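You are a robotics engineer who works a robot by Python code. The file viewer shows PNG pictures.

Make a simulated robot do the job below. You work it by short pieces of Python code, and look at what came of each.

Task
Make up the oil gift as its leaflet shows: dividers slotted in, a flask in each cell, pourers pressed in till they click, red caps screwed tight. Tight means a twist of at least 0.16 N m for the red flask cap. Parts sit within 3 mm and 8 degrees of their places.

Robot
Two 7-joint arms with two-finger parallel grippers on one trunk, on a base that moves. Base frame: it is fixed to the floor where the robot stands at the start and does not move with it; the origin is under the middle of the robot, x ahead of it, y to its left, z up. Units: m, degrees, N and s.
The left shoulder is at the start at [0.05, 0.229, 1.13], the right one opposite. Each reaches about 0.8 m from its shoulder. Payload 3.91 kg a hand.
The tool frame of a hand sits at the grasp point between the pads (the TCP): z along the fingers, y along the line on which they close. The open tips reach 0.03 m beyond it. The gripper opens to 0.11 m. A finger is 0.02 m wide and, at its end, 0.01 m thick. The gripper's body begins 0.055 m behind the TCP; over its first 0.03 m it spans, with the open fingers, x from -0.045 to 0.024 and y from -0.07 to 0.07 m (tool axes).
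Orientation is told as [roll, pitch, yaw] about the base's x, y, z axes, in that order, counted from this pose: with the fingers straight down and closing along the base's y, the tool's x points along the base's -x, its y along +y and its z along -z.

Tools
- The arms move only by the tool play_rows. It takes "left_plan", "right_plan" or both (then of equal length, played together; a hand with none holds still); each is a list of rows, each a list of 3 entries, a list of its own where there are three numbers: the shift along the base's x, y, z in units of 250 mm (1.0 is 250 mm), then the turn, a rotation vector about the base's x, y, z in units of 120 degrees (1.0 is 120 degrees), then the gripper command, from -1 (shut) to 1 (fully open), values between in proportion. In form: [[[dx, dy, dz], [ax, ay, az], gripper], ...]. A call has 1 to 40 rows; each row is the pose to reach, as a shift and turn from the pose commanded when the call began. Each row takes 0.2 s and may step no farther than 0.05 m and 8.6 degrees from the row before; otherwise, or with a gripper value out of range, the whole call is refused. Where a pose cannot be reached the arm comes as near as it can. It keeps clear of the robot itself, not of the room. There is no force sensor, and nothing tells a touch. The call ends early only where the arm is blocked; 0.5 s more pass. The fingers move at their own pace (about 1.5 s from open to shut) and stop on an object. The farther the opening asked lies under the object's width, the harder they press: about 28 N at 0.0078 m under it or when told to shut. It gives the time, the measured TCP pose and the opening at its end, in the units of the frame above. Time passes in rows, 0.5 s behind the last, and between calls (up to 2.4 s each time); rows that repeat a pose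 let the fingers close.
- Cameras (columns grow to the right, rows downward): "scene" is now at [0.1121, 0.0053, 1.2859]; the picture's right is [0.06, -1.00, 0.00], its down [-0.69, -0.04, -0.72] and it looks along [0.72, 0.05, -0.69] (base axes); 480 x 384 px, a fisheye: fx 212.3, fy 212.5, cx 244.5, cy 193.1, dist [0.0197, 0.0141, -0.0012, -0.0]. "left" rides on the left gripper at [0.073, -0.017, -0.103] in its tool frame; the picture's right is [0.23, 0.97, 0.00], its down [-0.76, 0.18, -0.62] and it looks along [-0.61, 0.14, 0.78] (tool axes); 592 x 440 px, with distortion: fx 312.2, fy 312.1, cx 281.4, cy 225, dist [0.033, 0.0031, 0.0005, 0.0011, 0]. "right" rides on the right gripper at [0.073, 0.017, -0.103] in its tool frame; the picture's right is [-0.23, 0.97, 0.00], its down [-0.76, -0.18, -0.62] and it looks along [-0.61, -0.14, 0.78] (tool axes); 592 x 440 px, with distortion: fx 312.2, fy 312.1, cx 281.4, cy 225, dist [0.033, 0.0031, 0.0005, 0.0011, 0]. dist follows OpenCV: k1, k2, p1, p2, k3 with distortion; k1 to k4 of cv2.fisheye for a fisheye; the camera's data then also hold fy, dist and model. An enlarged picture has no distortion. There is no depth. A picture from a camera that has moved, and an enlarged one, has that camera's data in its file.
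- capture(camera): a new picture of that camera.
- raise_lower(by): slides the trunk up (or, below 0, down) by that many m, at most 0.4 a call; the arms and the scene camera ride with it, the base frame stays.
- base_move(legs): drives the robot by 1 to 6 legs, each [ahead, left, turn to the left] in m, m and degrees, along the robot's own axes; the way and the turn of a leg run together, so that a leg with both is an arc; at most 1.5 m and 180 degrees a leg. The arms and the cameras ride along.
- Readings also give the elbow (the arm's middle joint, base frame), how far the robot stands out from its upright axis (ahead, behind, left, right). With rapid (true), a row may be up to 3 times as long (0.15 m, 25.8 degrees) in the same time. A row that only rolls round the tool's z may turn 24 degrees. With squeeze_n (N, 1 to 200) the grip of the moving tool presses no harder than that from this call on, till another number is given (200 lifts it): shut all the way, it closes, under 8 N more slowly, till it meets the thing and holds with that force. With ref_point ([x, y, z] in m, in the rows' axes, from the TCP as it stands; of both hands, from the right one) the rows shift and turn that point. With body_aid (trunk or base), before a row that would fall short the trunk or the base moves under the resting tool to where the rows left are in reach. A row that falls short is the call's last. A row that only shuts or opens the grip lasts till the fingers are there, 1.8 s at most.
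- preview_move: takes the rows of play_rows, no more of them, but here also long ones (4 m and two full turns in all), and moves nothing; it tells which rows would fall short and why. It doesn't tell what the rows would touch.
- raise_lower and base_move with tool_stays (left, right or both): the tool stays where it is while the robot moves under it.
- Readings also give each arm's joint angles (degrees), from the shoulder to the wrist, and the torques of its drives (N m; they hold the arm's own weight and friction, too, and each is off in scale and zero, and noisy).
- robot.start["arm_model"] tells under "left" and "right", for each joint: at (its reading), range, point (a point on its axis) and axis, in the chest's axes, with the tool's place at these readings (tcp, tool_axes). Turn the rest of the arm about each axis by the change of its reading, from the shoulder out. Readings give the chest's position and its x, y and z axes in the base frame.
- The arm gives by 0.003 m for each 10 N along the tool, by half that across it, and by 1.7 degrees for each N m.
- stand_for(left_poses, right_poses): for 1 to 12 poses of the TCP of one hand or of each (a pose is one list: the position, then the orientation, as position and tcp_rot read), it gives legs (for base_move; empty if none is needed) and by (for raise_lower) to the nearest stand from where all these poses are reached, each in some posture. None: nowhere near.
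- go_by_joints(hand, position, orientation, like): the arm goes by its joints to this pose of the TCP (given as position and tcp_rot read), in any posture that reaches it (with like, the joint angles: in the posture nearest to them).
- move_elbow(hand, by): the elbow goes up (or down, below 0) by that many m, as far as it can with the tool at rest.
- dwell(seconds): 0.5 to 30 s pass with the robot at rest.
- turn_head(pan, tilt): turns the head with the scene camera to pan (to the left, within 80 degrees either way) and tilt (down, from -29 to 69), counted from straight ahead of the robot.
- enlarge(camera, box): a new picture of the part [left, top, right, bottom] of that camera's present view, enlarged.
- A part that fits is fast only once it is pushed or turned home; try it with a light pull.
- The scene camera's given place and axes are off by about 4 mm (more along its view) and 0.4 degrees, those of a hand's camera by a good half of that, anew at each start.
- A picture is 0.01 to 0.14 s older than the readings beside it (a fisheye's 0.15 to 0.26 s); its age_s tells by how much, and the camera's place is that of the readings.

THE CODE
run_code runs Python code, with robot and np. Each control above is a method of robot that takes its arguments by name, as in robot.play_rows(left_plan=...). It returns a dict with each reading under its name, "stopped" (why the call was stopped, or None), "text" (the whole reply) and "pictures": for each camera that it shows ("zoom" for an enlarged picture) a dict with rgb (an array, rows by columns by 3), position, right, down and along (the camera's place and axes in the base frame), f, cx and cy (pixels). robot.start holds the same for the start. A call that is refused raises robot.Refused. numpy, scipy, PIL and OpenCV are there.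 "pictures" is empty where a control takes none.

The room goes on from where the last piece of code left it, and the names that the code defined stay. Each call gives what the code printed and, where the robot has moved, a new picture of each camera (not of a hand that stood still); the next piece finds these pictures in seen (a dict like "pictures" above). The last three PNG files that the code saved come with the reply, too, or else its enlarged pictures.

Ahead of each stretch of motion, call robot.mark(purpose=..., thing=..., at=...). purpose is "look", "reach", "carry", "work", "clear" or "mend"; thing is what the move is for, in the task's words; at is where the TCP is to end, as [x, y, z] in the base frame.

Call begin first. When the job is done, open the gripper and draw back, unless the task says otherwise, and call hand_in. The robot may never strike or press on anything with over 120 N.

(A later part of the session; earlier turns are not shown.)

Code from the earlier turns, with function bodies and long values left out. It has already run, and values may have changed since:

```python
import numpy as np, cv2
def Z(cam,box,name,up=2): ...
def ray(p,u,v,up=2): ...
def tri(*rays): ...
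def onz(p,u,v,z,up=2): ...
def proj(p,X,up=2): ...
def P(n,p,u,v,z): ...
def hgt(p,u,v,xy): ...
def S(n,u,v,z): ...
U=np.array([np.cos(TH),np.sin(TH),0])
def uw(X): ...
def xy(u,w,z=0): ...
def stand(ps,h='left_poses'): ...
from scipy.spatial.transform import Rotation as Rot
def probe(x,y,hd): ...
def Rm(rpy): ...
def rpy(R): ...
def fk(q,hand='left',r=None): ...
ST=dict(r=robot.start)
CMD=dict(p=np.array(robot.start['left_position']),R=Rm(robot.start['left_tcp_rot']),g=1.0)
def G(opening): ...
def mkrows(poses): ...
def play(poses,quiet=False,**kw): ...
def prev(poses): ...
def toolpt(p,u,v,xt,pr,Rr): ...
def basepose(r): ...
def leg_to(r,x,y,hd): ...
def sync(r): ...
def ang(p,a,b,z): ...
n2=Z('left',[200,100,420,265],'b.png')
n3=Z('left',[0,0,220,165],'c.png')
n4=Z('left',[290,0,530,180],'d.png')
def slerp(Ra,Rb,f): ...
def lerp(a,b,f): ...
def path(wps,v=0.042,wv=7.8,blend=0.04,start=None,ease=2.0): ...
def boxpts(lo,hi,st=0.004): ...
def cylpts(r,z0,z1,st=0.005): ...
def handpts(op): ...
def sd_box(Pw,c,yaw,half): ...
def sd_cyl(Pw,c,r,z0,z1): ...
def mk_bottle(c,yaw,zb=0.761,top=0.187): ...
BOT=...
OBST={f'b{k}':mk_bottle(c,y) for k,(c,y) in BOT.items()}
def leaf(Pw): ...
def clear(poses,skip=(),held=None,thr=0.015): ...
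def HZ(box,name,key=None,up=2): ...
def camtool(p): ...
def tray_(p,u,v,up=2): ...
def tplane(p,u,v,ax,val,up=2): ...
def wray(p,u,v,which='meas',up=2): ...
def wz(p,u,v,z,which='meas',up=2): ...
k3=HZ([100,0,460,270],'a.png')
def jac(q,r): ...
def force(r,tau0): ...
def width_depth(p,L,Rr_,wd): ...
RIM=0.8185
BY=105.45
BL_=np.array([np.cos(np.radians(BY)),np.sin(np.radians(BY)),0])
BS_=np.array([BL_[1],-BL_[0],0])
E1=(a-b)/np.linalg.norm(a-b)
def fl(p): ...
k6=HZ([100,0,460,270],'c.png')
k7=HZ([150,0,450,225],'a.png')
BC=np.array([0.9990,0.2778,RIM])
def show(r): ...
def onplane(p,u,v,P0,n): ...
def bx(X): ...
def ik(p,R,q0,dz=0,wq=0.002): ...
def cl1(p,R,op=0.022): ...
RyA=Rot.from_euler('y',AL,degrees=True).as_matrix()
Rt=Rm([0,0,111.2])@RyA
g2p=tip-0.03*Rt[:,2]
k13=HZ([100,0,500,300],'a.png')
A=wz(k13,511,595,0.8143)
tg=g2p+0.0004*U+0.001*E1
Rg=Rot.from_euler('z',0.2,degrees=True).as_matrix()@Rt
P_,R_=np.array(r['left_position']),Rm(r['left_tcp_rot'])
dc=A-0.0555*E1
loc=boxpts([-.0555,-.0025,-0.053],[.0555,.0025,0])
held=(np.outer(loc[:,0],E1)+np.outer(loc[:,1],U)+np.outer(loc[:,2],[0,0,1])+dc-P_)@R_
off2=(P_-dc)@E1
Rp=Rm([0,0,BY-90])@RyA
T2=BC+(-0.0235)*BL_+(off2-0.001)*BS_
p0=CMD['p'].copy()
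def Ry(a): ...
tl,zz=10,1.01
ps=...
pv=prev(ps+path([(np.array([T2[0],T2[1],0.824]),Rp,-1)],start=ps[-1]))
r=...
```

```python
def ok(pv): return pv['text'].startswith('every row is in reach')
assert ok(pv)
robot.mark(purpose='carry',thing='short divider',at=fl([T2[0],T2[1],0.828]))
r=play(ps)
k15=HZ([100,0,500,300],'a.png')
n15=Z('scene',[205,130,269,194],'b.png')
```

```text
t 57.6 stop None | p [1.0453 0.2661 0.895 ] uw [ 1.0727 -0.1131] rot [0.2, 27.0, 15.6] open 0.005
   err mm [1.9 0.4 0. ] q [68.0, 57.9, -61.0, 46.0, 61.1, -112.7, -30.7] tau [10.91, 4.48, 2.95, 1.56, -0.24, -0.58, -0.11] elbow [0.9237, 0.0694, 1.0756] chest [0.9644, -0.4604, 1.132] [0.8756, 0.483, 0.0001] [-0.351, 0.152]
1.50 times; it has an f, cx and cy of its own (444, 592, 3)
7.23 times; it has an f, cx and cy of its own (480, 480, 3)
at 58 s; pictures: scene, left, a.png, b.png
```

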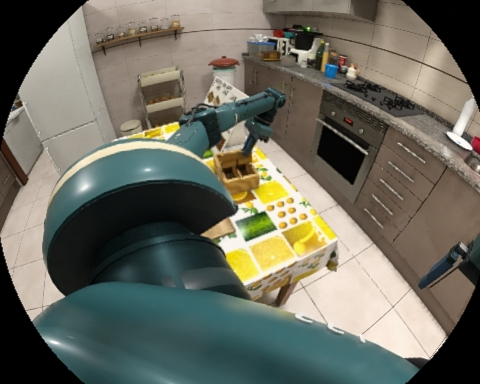

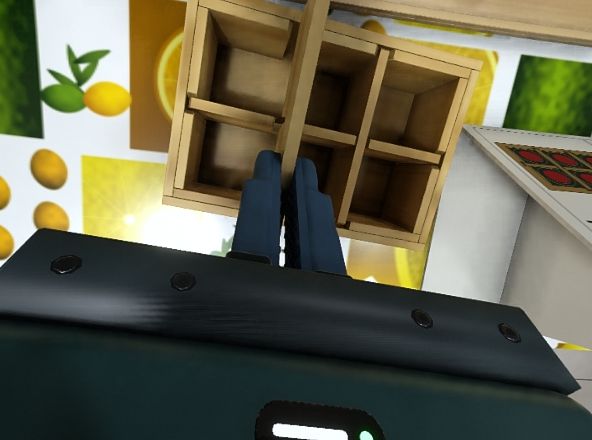

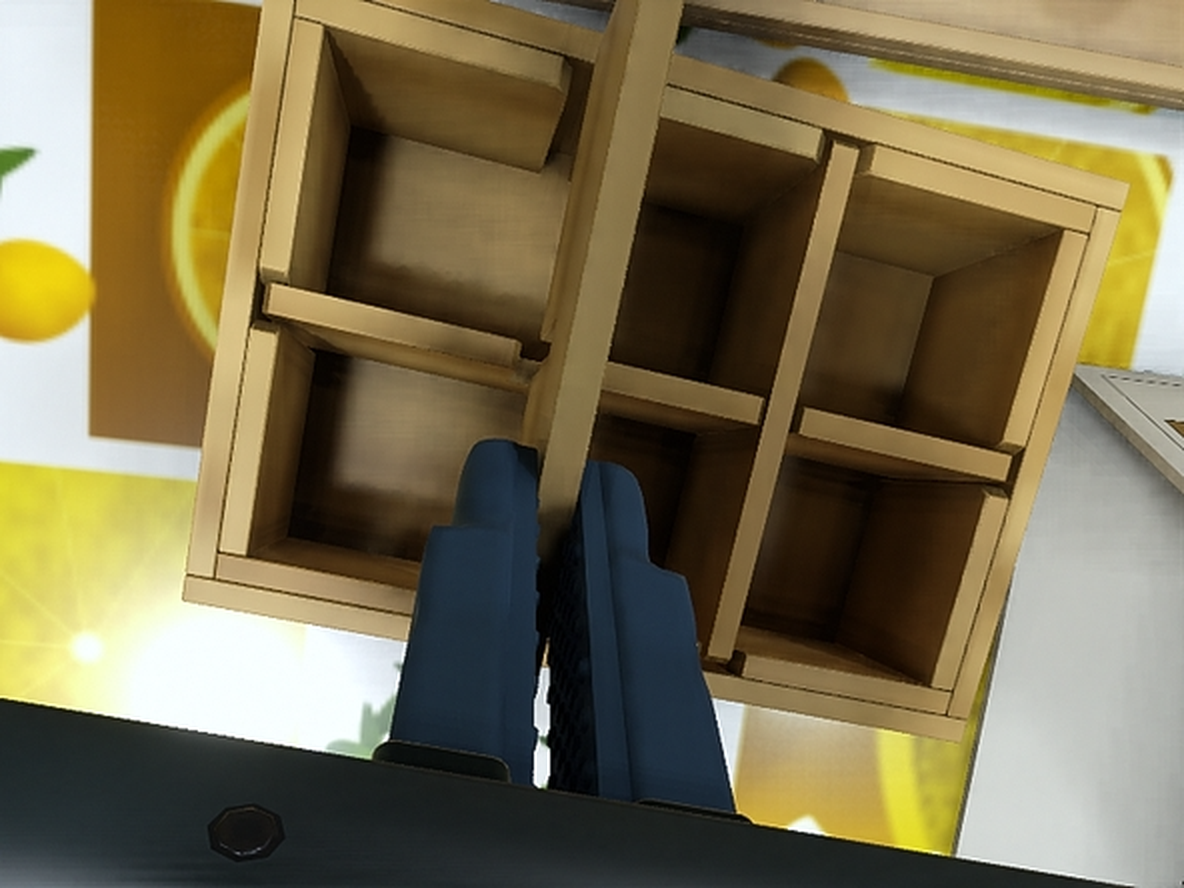

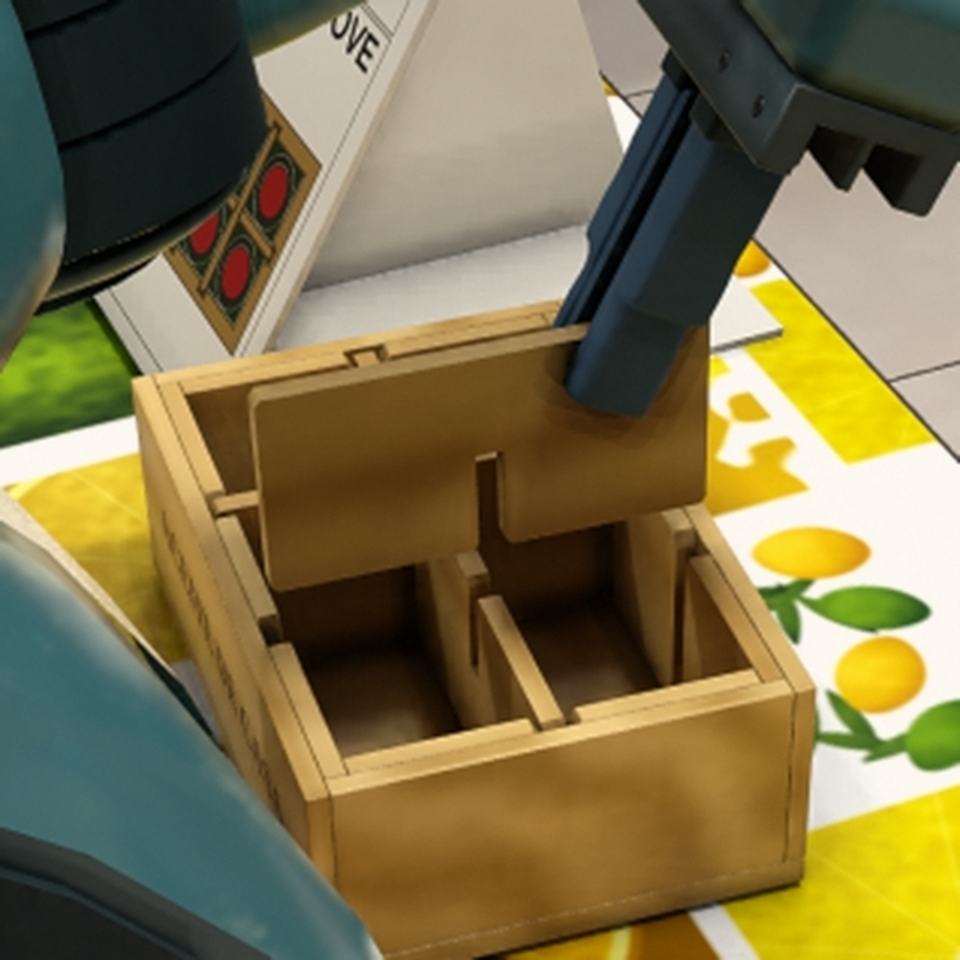

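```python
for k,q in dict(seamNF=(296,0),seamNB=(214,577),seamFF=(1098,208),seamFB=(953,716),ld0=(268,298),ld_s=(514,352),ld1=(1008,466),S1a=(845,147),S1b=(720,660),gFa=(563,70),inNF=(323,24),inFF=(1064,229),inNB=(249,556),inFB=(934,688)).items(): print(k,bx(wz(k15,*q,RIM)))
P_,R_=k15['meas']
for q in ((638,0),(684,0),(545,470),(585,470)): print('top',bx(wz(k15,*q,0.895-0.0642+0.053)))
print('slot',bx(wz(k15,543,340,0.831)),bx(wz(k15,535,378,0.831)),'TCP',bx(P_))
for k,q in dict(slotc=(481,588),gF=(274,633),gB=(692,545)).items(): print(k,bx(onz(n15,*q,RIM)))
c0=onz(n15,481,588,RIM)-0.0025*BL_
for k,q in dict(tl=(254,401),tr=(712,313),bl=(272,592),br=(706,500),sl=(476,461),sr=(498,457)).items(): print(k,bx(onplane(n15,*q,c0,BL_)))
```

```text
seamNF [-0.054  -0.0832  0.8185]
seamNB [ 0.0569 -0.0831  0.8185]
seamFF [-0.0569  0.0859  0.8185]
seamFB [0.0569 0.0877 0.8185]
ld0 [-0.0004 -0.0804  0.8185]
ld_s [-0.001  -0.0304  0.8185]
ld1 [-0.0012  0.0829  0.8185]
S1a [-0.0551  0.028   0.8185]
S1b [0.0542 0.0287 0.8185]
gFa [-0.0548 -0.0315  0.8185]
inNF [-0.0513 -0.0777  0.8185]
inFF [-0.0512  0.0797  0.8185]
inNB [ 0.0511 -0.0767  0.8185]
inFB [0.0512 0.081  0.8185]
top [-0.0399 -0.0269  0.8838]
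top [-0.0414 -0.0209  0.8838]
top [ 0.022  -0.0264  0.8838]
top [ 0.0208 -0.0207  0.8838]
slot [-0.0029 -0.026   0.831 ] [ 0.0044 -0.0261  0.831 ] TCP [ 0.0415 -0.0236  0.895 ]
slotc [-0.0046 -0.0245  0.8185]
gF [-0.0584 -0.0255  0.8185]
gB [ 0.0516 -0.0245  0.8185]
tl [-0.0584 -0.027   0.8873]
tr [ 0.0542 -0.027   0.888 ]
bl [-0.0582 -0.027   0.8322]
br [ 0.0541 -0.027   0.8336]
sl [-0.0056 -0.027   0.8588]
sr [-0.     -0.027   0.8587]
at 58 s; pictures: none, as the robot has not moved
```

```python
p1=CMD['p']-0.0015*BL_-0.001*BS_
Rp=Rm([0,0,BY-90])@Ry(27.5)
p1[2]=0.891; p2=p1.copy(); p2[2]=0.868
r=play(path([(p1,Rp,-1,0.008,0.003),(p2,Rp,-1,0.008)],ease=1))
k16=HZ([100,0,500,300],'a.png')
n16=Z('scene',[205,130,269,194],'b.png')
```

```text
t 58.8 stop None | p [1.0433 0.2645 0.87  ] uw [ 1.0703 -0.1139] rot [-0.3, 27.8, 15.5] open 0.005
   err mm [0.5 0.5 2. ] q [65.7, 56.0, -61.1, 42.8, 61.0, -110.0, -31.5] tau [10.41, 4.97, 2.71, 1.14, -0.6, 0.08, -0.12] elbow [0.9313, 0.0666, 1.0627] chest [0.9646, -0.4607, 1.132] [0.8756, 0.483, 0.0001] [-0.351, 0.152]
1.50 times; it has an f, cx and cy of its own (444, 592, 3)
7.23 times; it has an f, cx and cy of its own (480, 480, 3)
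at 59 s; pictures: scene, left, a.png, b.png
```

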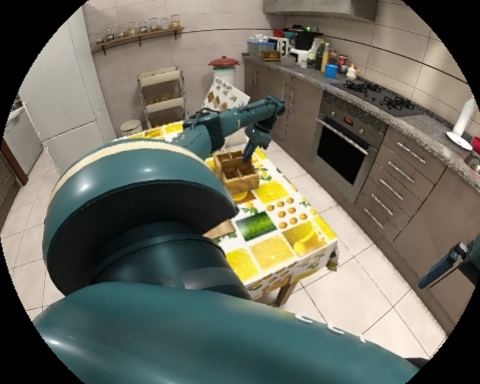

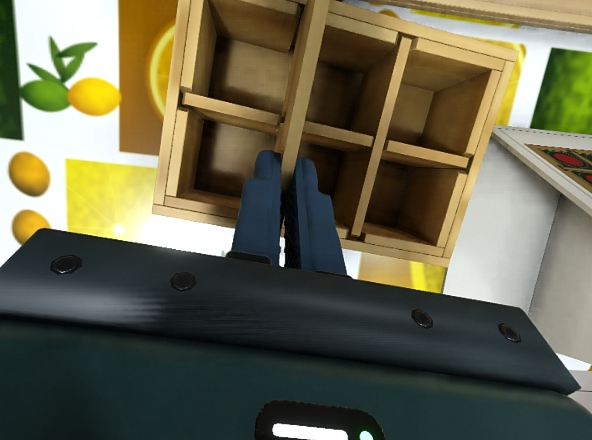

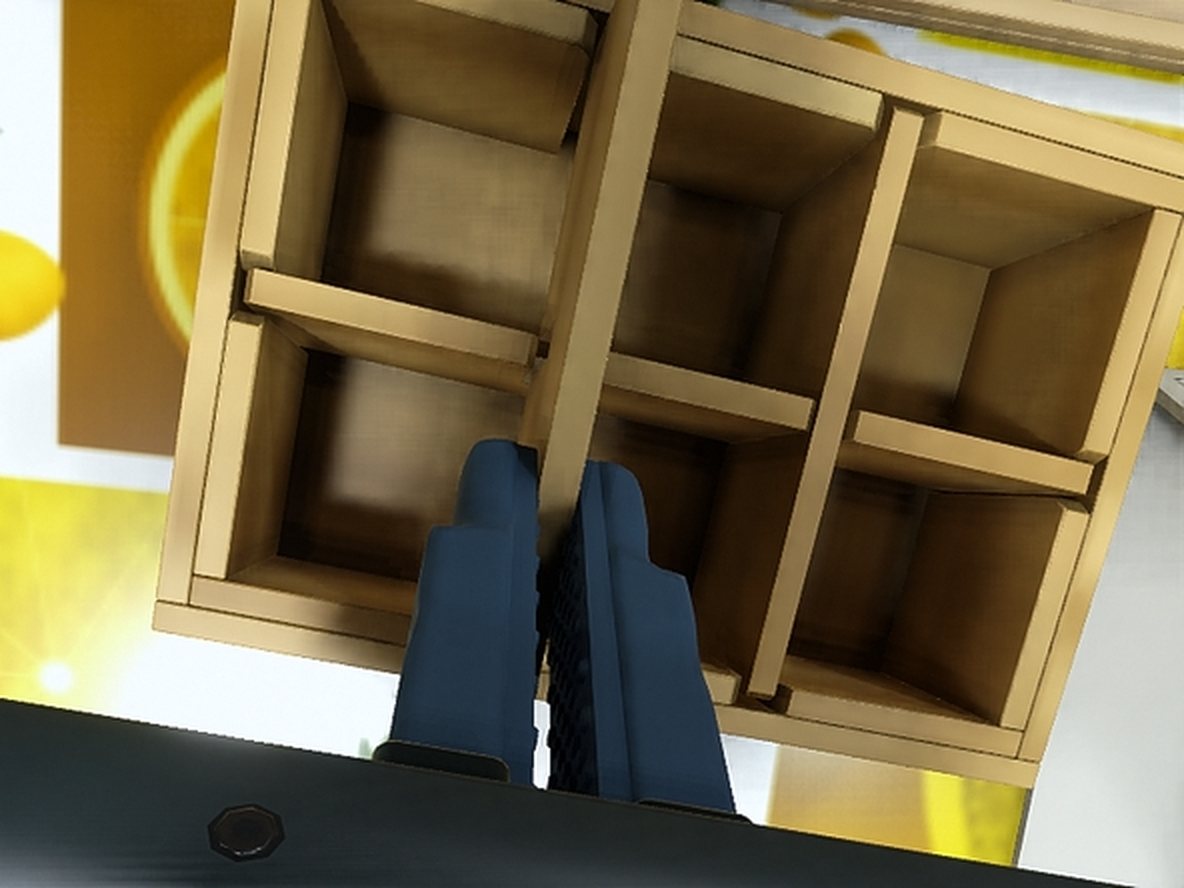

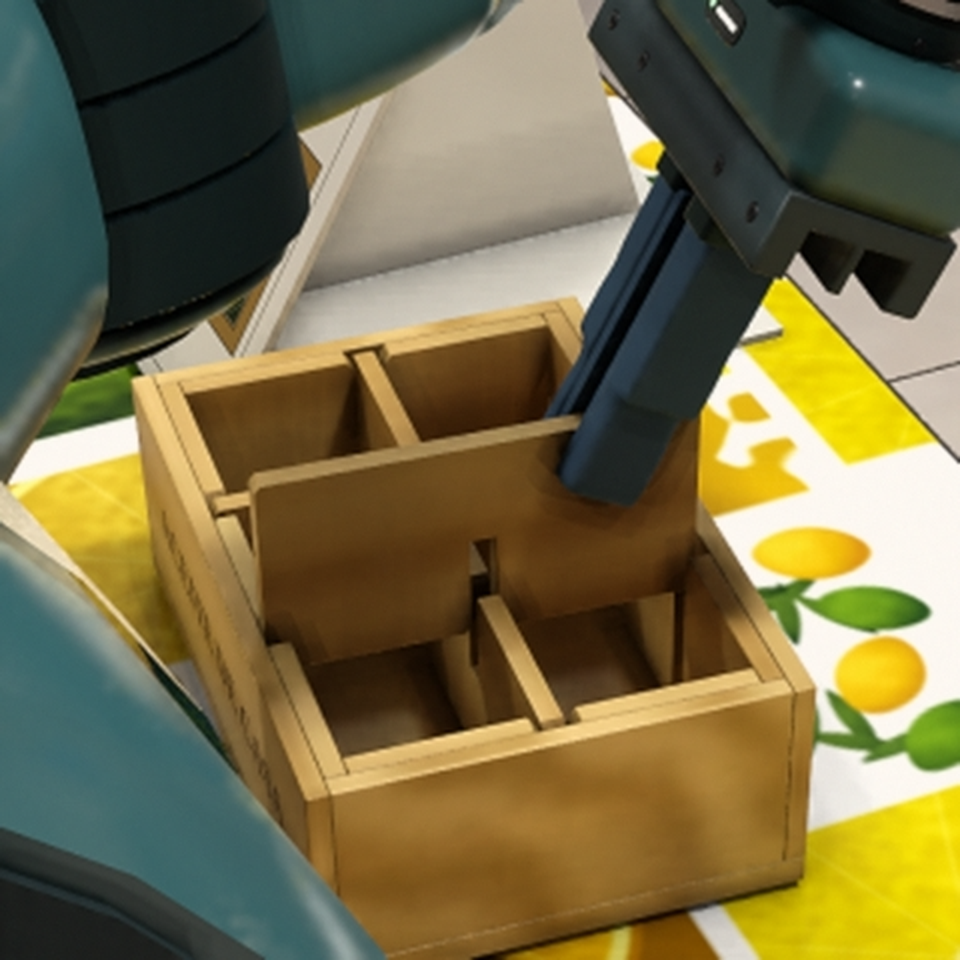

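```python
tau0=r['left_joint torques']
p2=CMD['p'].copy(); p2[2]=0.8235
robot.mark(purpose='work',thing='short divider',at=fl(p2))
r=play(path([(p2,CMD['R'],-1,0.01)],ease=2))
print(force(r,tau0))
k17=HZ([100,0,500,300],'a.png')
n17=Z('scene',[205,130,269,194],'b.png')
```

```text
t 60.4 stop None | p [1.0435 0.2644 0.8278] uw [ 1.0704 -0.114 ] rot [0.1, 27.5, 15.5] open 0.005
   err mm [0.7 0.4 4.3] q [62.2, 53.0, -60.9, 37.7, 60.6, -104.4, -32.4] tau [6.9, 2.5, 1.62, 0.93, 0.23, 0.6, -0.09] elbow [0.9443, 0.0566, 1.0492] chest [0.9645, -0.4619, 1.1321] [0.8756, 0.4831, 0.001] [-0.351, 0.152]
[ 0.7 -2.  -9.5]
1.50 times; it has an f, cx and cy of its own (444, 592, 3)
7.23 times; it has an f, cx and cy of its own (480, 480, 3)
at 60 s; pictures: scene, left, a.png, b.png
```

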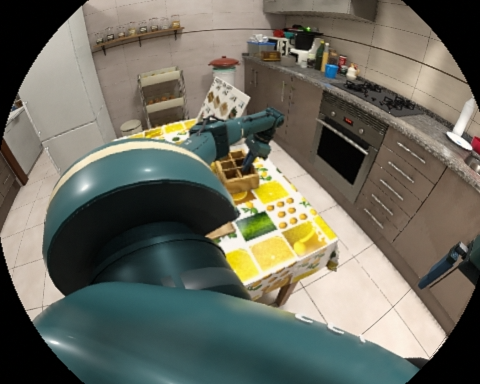

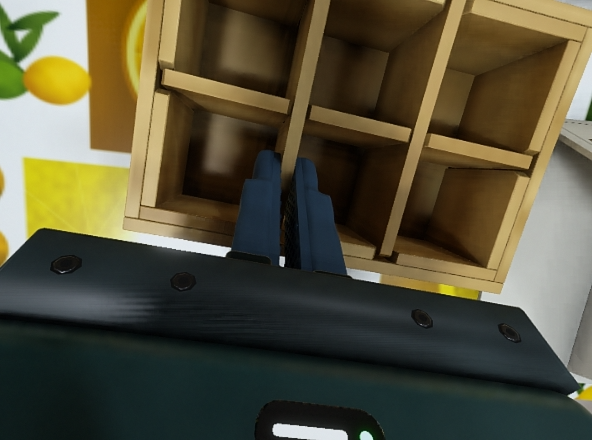

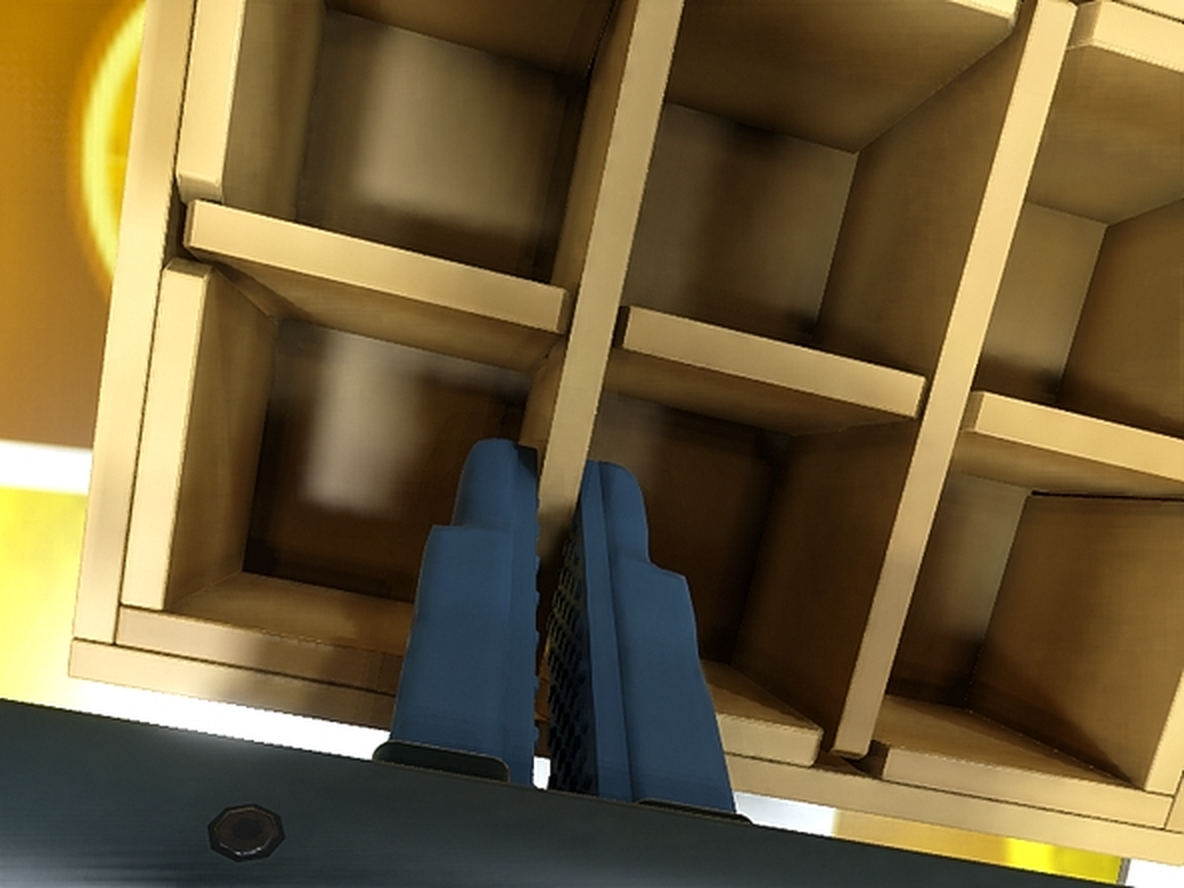

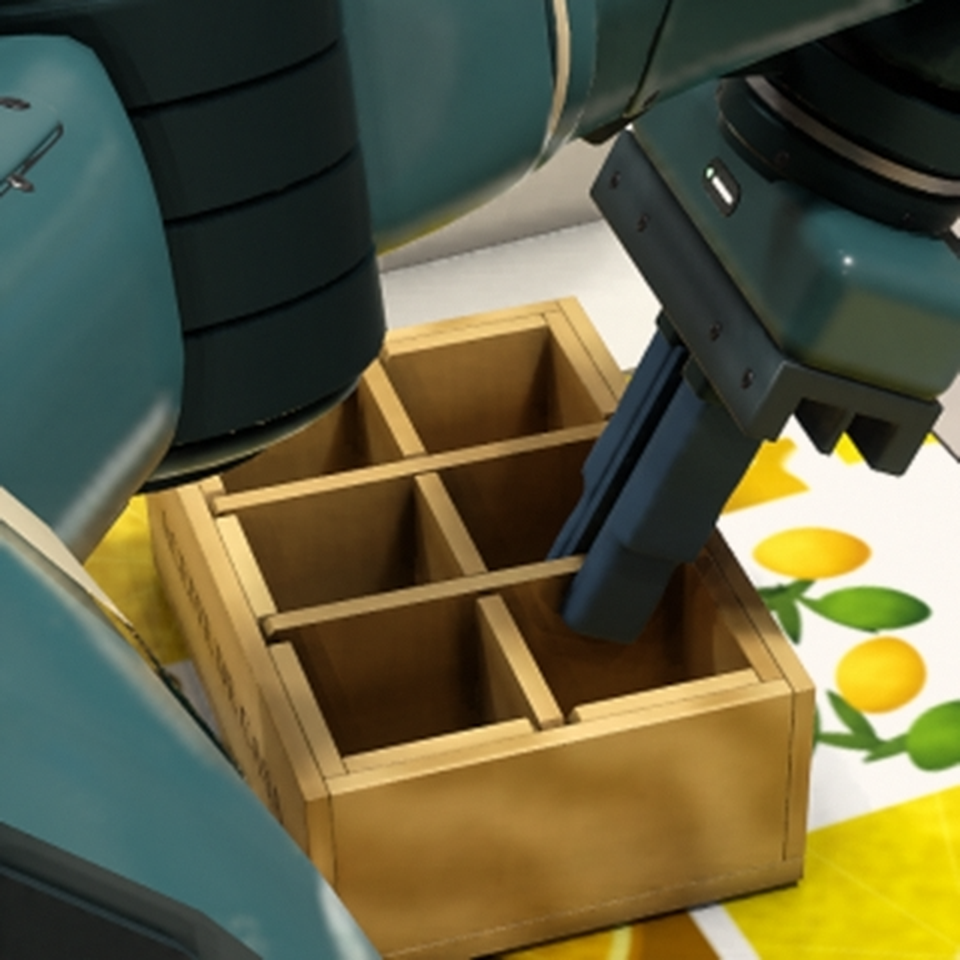

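```python
print('b3 top',wz(n2,465,306,0.948),'dia',np.linalg.norm(wz(n2,378,306,0.948)-wz(n2,552,306,0.948)),'inner',np.linalg.norm(wz(n2,397,306,0.948)-wz(n2,535,306,0.948)))
print('b4 top',wz(n3,941,725,0.948), 'model',BOT[4][0])
print('b4 corner',uw(wz(k3,1082,405,0.761)),uw(wz(k6,1104,385,0.761)),uw(wz(n3,1118,240,0.761)))
def edge(p,a,b,z):
    A=wz(p,*a,z);B=wz(p,*b,z);d=B-A; return round(float(np.degrees(np.arctan2(d[1],d[0]))%90),1),round(float(np.linalg.norm(d)),4)
print('b4 yaw',edge(k3,(1085,400),(1183,302),0.761),edge(n3,(1001,388),(1183,513),0.888),edge(n3,(945,405),(853,610),0.892))
print('b3 yaw',edge(k7,(912,250),(1048,0),0.761),edge(n2,(626,85),(565,265),0.892),edge(n2,(322,252),(378,266),0.892))
print('b1',uw(wz(n4,635,688,0.761)),uw(wz(n4,795,642,0.761)),edge(n4,(640,686),(790,643),0.761))
print('b2',edge(k13,(983,647),(921,782),0.761),edge(n4,(886,203),(988,0),0.761))
BOT={1:(np.array([0.5606,0.1688,0]),44),2:(xy(0.578,-0.1835),14),3:(np.array([0.7838,0.1917,0]),10),4:(np.array([0.8637,0.2132,0]),82.5),5:(xy(0.8688,-0.2361),5.5),6:(xy(0.7878,-0.2453),55.5)}
CELL={n:BC+(s*0.0268-0.0005)*BS_+(l*0.0536+0.002)*BL_ for n,(s,l) in dict(Bf=(1,1),Ff=(-1,1),Bm=(1,0),Fm=(-1,0),Bn=(1,-1),Fn=(-1,-1)).items()}
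for k,v in CELL.items(): print(k,v,uw(v))
for k,(c,y) in BOT.items(): OBST[f'b{k}']=mk_bottle(c,y)
OBST['box']=lambda Pw: sd_box(Pw,[BC[0],BC[1],0.785],BY-90,[0.063,0.091,0.0335])
```

```text
b3 top [0.7837 0.1915 0.948 ] dia 0.02522283688519988 inner 0.020004306403650415
b4 top [0.8637 0.2133 0.948 ] model [0.8647 0.2132 0.    ]
b4 corner [ 0.9153 -0.089 ] [ 0.9151 -0.0909] [ 0.8924 -0.1279]
b4 yaw (83.8, 0.0266) (81.3, 0.0319) (82.4, 0.038)
b3 yaw (12.5, 0.0344) (11.9, 0.0333) (11.9, 0.0102)
b1 [ 0.6126 -0.046 ] [ 0.5745 -0.0638] (45.2, 0.0394)
b2 (12.3, 0.0392) (15.3, 0.039)
Bf [1.0095 0.3384 0.8185] [ 1.0642 -0.0329]
Ff [0.9579 0.3241 0.8185] [ 1.0108 -0.0283]
Bm [1.0238 0.2867 0.8185] [ 1.0597 -0.0863]
Fm [0.9722 0.2725 0.8185] [ 1.0063 -0.0817]
Bn [1.0381 0.2351 0.8185] [ 1.0552 -0.1397]
Fn [0.9864 0.2208 0.8185] [ 1.0018 -0.1352]
at 60 s; pictures: none, as the robot has not moved
```

```python
BOT[3]=(BOT[3][0],11.5);BOT[1]=(BOT[1][0],44.5)
PY=BY-45
def pickyaw(k):
    y=BOT[k][1]+45
    return y+90*np.round((PY+5-y)/90)
ZG=0.952
p0=CMD['p'].copy()
s1=(p0+[0,0,0.004],CMD['R'],G(0.024))
rel=[s1]*2+path([(np.array([p0[0],p0[1],0.87])+0.004*BS_,Rm([0,0,BY-90])@Ry(24),G(0.028))],start=s1)
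k=4;c=BOT[k][0];Rk=Rm([0,0,pickyaw(k)]);print(pickyaw(k))
ps=path([(np.array([p0[0],p0[1],1.02])-0.03*BS_,Rm([0,0,25])@Ry(6),G(0.05),None,0.07),(np.array([c[0],c[1],1.02]),Rk,G(0.05),None,0.03),(np.array([c[0],c[1],ZG]),Rk,G(0.044),0.03)],start=rel[-1])
clear(rel+ps,skip=('box',),thr=0.02);pv=prev(rel+ps)
if ok(pv):
    robot.mark(purpose='clear',thing='short divider',at=fl(rel[-1][0])); r=play(rel)
    robot.mark(purpose='reach',thing='flask',at=fl(ps[-1][0])); r=play(ps)
    b4a=HZ([130,0,470,255],'a.png')
    n18=Z('scene',[205,130,269,194],'b.png')
```

```text
37.5
rows 16 clearance {('fing', 'b4'): (0.0085, 16)}
every row is in reach
t 62.0 stop None | p [1.0494 0.2643 0.8714] uw [ 1.0759 -0.1162] rot [-0.2, 24.1, 15.4] open 0.028
   err mm [ 2.8 -0.7  1.4] q [64.0, 57.8, -58.0, 46.6, 62.1, -108.7, -29.9] tau [10.45, 4.7, 2.98, 1.61, -0.15, -0.45, -0.12] elbow [0.921, 0.066, 1.0634] chest [0.9647, -0.4605, 1.1322] [0.8756, 0.483, -0.0001] [-0.351, 0.152]
t 64.7 stop None | p [0.8648 0.2131 0.9523] uw [ 0.885  -0.1002] rot [-0.3, 0.1, 37.7] open 0.0435
   err mm [ 1.1 -0.1  0.3] q [61.7, 112.6, -71.7, 92.3, 100.5, -81.7, -10.7] tau [0.41, 7.05, 5.72, -0.7, 0.06, -0.16, -0.09] elbow [0.6822, -0.0203, 1.179] chest [0.9642, -0.4608, 1.1294] [0.8756, 0.483, 0.0] [-0.351, 0.152]
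1.76 times; it has an f, cx and cy of its own (444, 592, 3)
7.23 times; it has an f, cx and cy of its own (480, 480, 3)
at 65 s; pictures: scene, left, a.png, b.png
```

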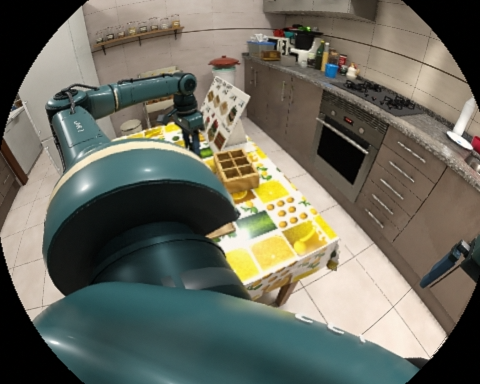

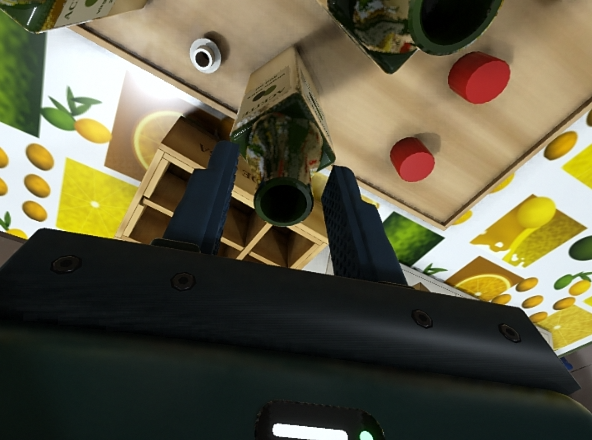

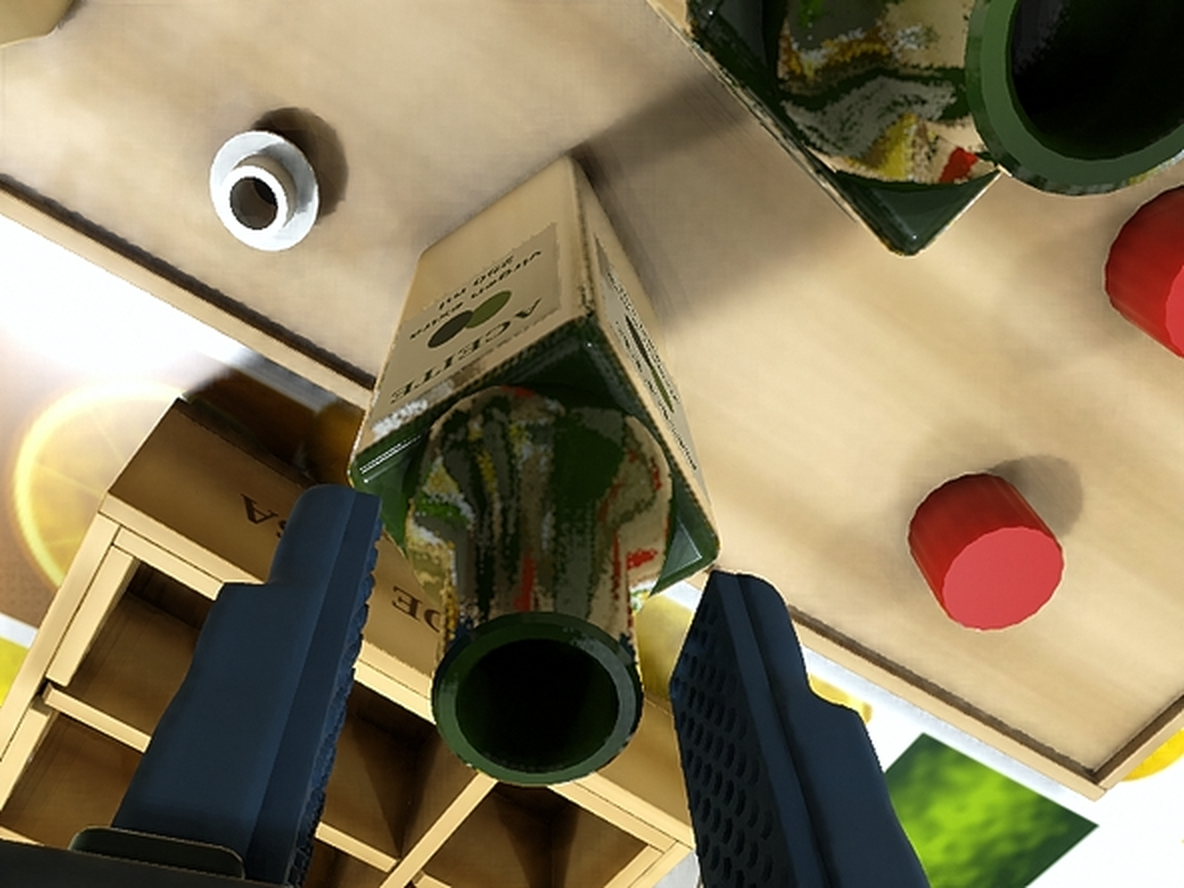

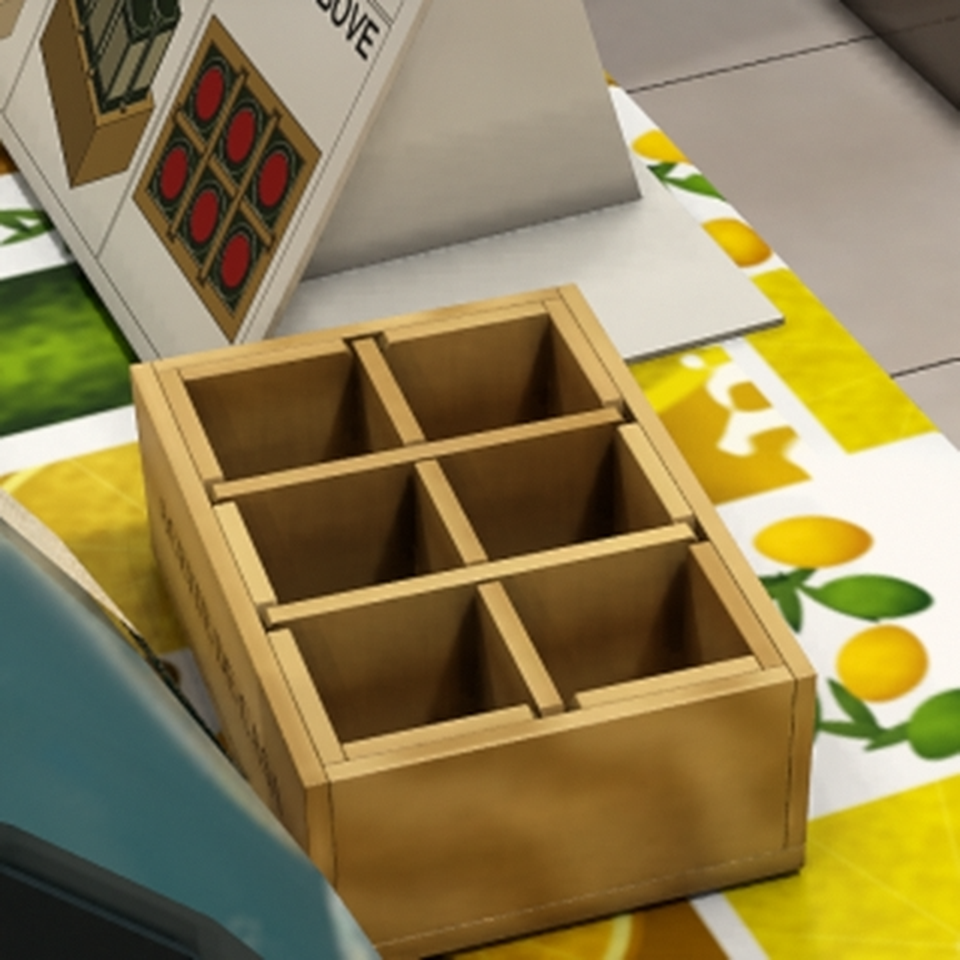

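```python
def fitc(p,pts,z,up=2):
    Q=np.array([tplane(p,u,v,2,z,up)[:2] for u,v in pts])
    A=np.c_[2*Q,np.ones(len(Q))]; s=np.linalg.lstsq(A,(Q**2).sum(1),rcond=None)[0]
    rad=np.sqrt(s[2]+s[0]**2+s[1]**2); return np.array([s[0],s[1],z]),round(float(rad),5),round(float(np.abs(np.linalg.norm(Q-s[:2],axis=1)-rad).max()),5)
for z in (0.002,0.0045): print(fitc(b4a,[(432,700),(643,697),(537,612),(540,785),(462,640),(615,757)],z),fitc(b4a,[(456,703),(619,700),(537,638),(540,772)],z))
print('bottom corner',tplane(b4a,566,154,2,0.1913),tplane(b4a,421,256,2,0.1913),'shoulder',[tplane(b4a,*q,2,0.06) for q in ((586,315),(349,470),(719,550))])
print('pd',wz(b4a,254,202,0.785),'cD',wz(b4a,1002,579,0.790))
```

```text
(array([ 0.0019, -0.0002,  0.002 ]), 0.01222, 0.00011) (array([ 0.0013, -0.    ,  0.002 ]), 0.00953, 2e-05)
(array([0.0003, 0.0003, 0.0045]), 0.01251, 0.00011) (array([-0.0003,  0.0004,  0.0045]), 0.00976, 2e-05)
bottom corner [0.0299 0.001  0.1913] [ 0.0001 -0.0286  0.1913] shoulder [array([0.0301, 0.0005, 0.06  ]), array([-0.0006, -0.0294,  0.06  ]), array([-0.0004,  0.0312,  0.06  ])]
pd [0.8987 0.1551 0.785 ] cD [0.8093 0.3441 0.79  ]
at 65 s; pictures: none, as the robot has not moved
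```

```python
def heldbottle(relyaw=45):
    b=boxpts([-.0215,-.0215,.058],[.0215,.0215,.191],0.005); b=b@Rot.from_euler('z',relyaw,degrees=True).as_matrix().T
    return np.vstack([b,cylpts(.0125,.004,.04),cylpts(.02,.04,.058)])
HB=heldbottle()
robot.mark(purpose='reach',thing='flask',at=fl(CMD['p']))
r=play([(CMD['p'],CMD['R'],-1.0)])
del OBST['b4']
c=CELL['Bf']; p0=CMD['p'].copy(); Rc=Rm([0,0,PY])
ps=path([(np.array([p0[0],p0[1],1.04]),CMD['R'],-1,0.03,0.02),(np.array([c[0],c[1],1.04]),Rc,-1,0.035,0.015),(np.array([c[0],c[1],1.023]),Rc,-1,0.02)],ease=2.5)
clear(ps,held=HB,thr=0.025);pv=prev(ps)
if ok(pv):
    robot.mark(purpose='carry',thing='flask',at=fl([c[0],c[1],0.956])); r=play(ps)
    b4b=HZ([190,0,410,165],'a.png')
    n19=Z('scene',[205,130,269,194],'b.png')
```

```text
t 65.5 stop None | p [0.8645 0.2134 0.9524] uw [ 0.8848 -0.0998] rot [-0.1, 0.0, 37.6] open 0.0258
   err mm [0.8 0.2 0.4] q [61.7, 112.6, -71.6, 92.3, 100.4, -81.6, -10.6] tau [0.04, 6.46, 5.57, -0.12, 0.26, -0.12, -0.05] elbow [0.6778, -0.0225, 1.1808] chest [0.9641, -0.4607, 1.1294] [0.8756, 0.4831, 0.0] [-0.351, 0.152]
rows 12 clearance {('held', 'box'): (0.0135, 12)}
every row is in reach
t 68.8 stop None | p [1.0098 0.3394 1.0212] uw [ 1.0648 -0.032 ] rot [0.1, 0.2, 60.4] open 0.0258
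   err mm [ 0.3  1.  -1.8] q [82.9, 64.1, -45.2, 36.9, 55.9, -109.3, -2.9] tau [10.27, 1.98, 3.02, 4.54, 0.16, -0.12, -0.07] elbow [0.8937, 0.0746, 1.1262] chest [0.9641, -0.4603, 1.1293] [0.8756, 0.4831, -0.0002] [-0.351, 0.152]
2.71 times; it has an f, cx and cy of its own (444, 592, 3)
7.23 times; it has an f, cx and cy of its own (480, 480, 3)
at 69 s; pictures: scene, left, a.png, b.png
```

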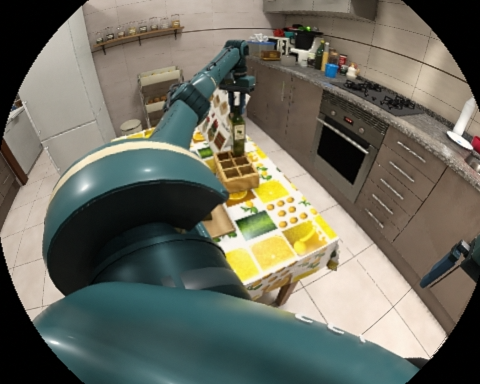

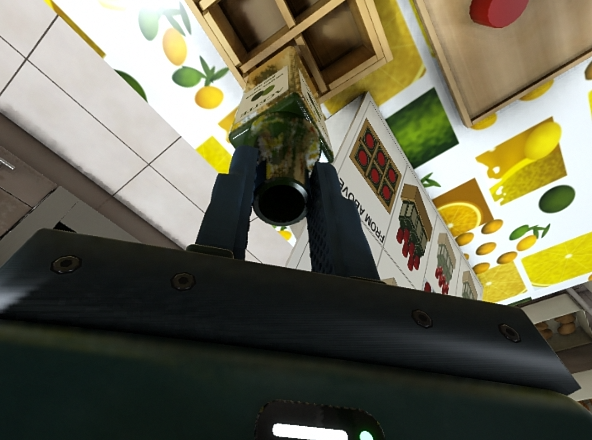

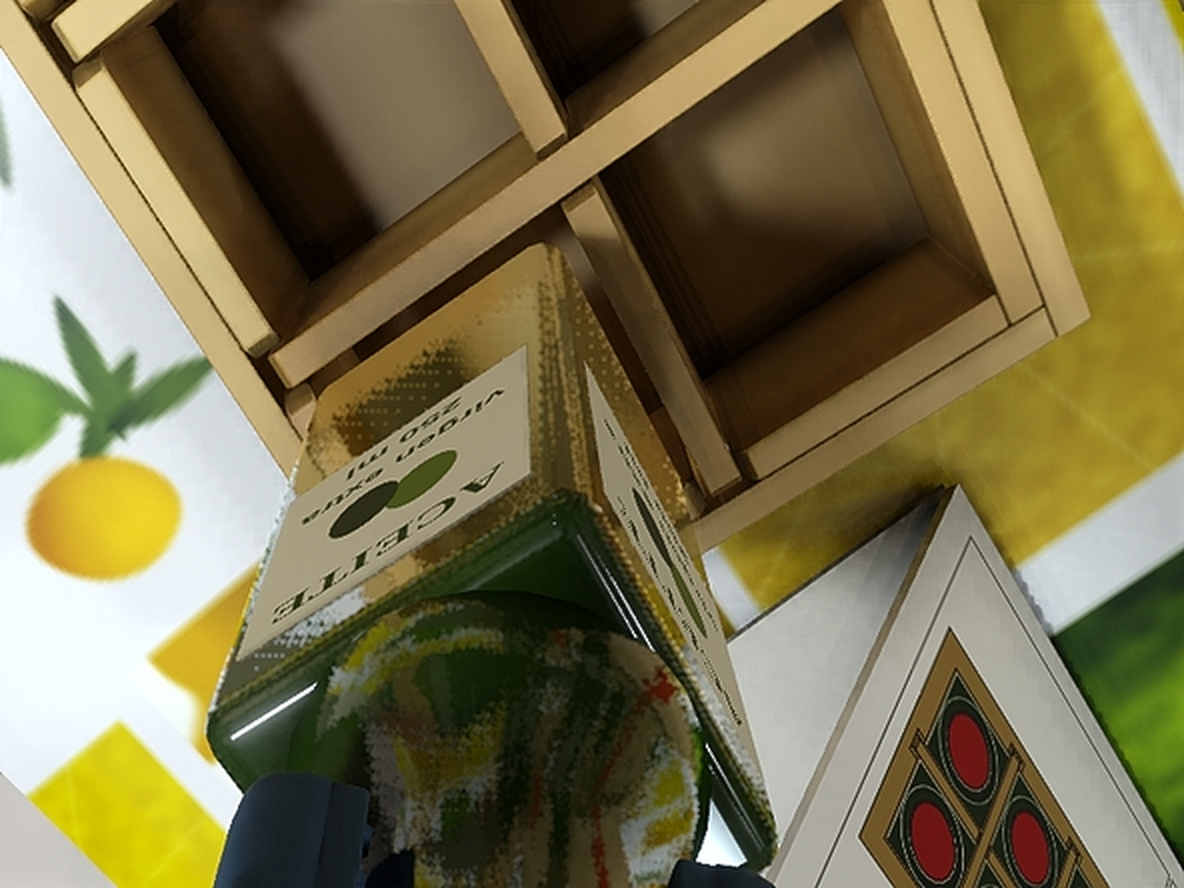

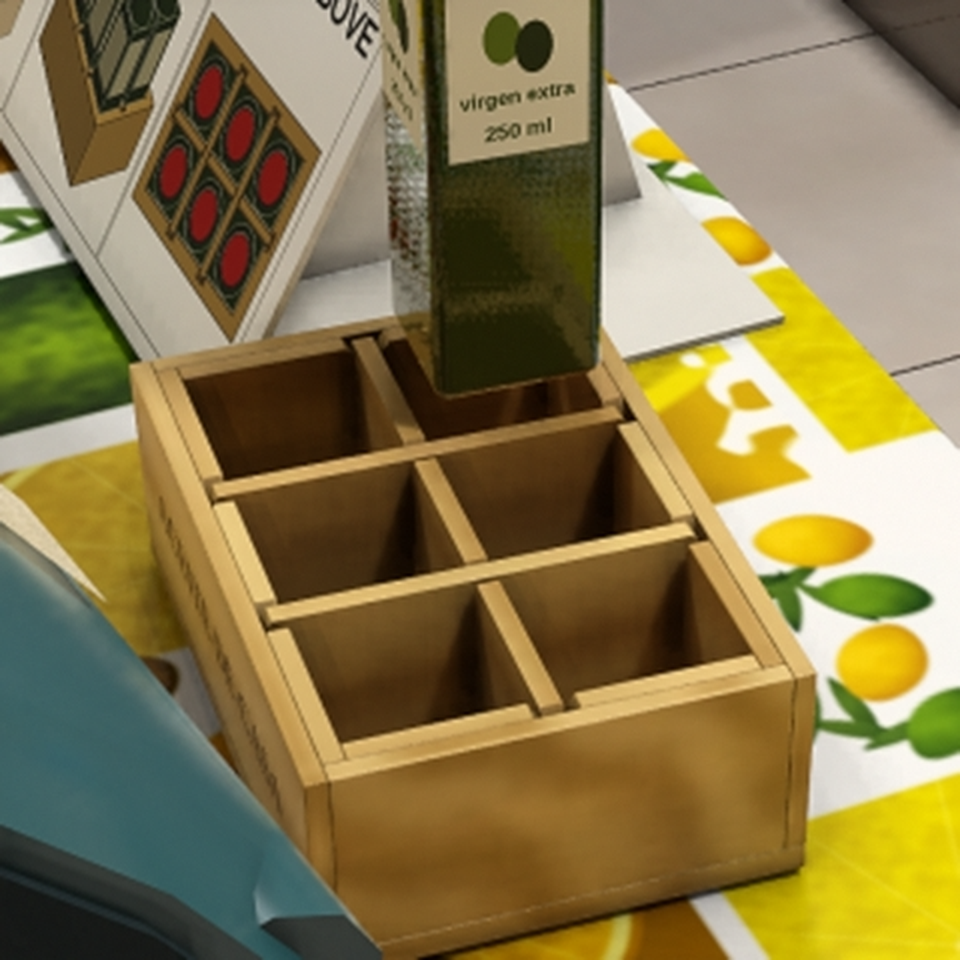

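```python
def gaps(p,bl,bs,wl,ws,zb=0.1913):
    zB=p['meas'][0][2]-zb
    f=lambda L,z:np.array([bx(wz(p,*q,z)) for q in L])
    a,b,c,d=f(bl,zB),f(bs,zB),f(wl,RIM),f(ws,RIM)
    an=lambda Q,i:np.degrees(np.arctan((Q[-1,i]-Q[0,i])/(Q[-1,1-i]-Q[0,1-i])))
    gl=a[:,1].mean()-c[:,1].mean(); gs=b[:,0].mean()-d[:,0].mean()
    print('bottle l',a[:,1],'wall l',c[:,1],'gap',round(gl,4),'| bottle s',b[:,0],'wall s',d[:,0],'gap',round(gs,4),'| yaw err',round(an(a,1)-an(c,1),1),round(-(an(b,0)-an(d,0)),1))
    return gs,gl
gs,gl=gaps(b4b,[(330,385),(530,246)],[(560,262),(683,490)],[(290,387),(565,200)],[(565,208),(708,496)])
print('scene',bx(onz(n19,437,397,0.830)),bx(onz(n19,599,370,0.830)),'walls',bx(onz(n19,425,442,RIM)),bx(onz(n19,600,409,RIM)))
print(force(r,[8.3,8.3,3.7,2.1,0,0,-0.1]))
```

```text
bottle l [0.0348 0.035 ] wall l [0.0332 0.0341] gap 0.0013 | bottle s [0.0044 0.004 ] wall s [0.0005 0.0014] gap 0.0033 | yaw err 0.7 1.6
scene [0.0029 0.0373 0.83  ] [0.0471 0.0356 0.83  ] walls [-0.0015  0.0348  0.8185] [0.047  0.0345 0.8185]
[ 6.1 -2.3  2.4]
at 69 s; pictures: none, as the robot has not moved
```

```python
def Rz(a): return Rot.from_euler('z',a,degrees=True).as_matrix()
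def lower(ds,dl,dy=0,zend=0.955):
    tau0=ST['r']['left_joint torques']
    p1=CMD['p']+ds*BS_+dl*BL_; R1=Rz(dy)@CMD['R']; p1[2]-=0.005; p2=p1.copy(); p2[2]=1.0; p3=p1.copy(); p3[2]=zend
    r=play(path([(p1,R1,-1,0.008,0.003),(p2,R1,-1,0.01,0),(p3,R1,-1,0.016)],ease=1.5))
    print('force',force(r,tau0)); return r
r=lower(-0.0005,0.0012,-1)
b4c=HZ([130,0,470,255],'a.png')
n20=Z('scene',[200,115,274,189],'b.png')
```

```text
t 70.5 stop None | p [1.01   0.3395 0.9563] uw [ 1.0651 -0.032 ] rot [0.1, 0.1, 59.7] open 0.0258
   err mm [1.3 0.1 1.3] q [70.0, 65.7, -42.4, 39.9, 61.8, -101.7, -1.4] tau [8.31, 4.62, 3.06, 3.48, 0.38, -0.02, -0.03] elbow [0.8811, 0.0692, 1.0932] chest [0.9641, -0.4609, 1.1294] [0.8756, 0.4831, 0.0001] [-0.351, 0.152]
force [-2.1  0.6 -2.2]
1.76 times; it has an f, cx and cy of its own (444, 592, 3)
6.11 times; it has an f, cx and cy of its own (480, 480, 3)
at 71 s; pictures: scene, left, a.png, b.png
```

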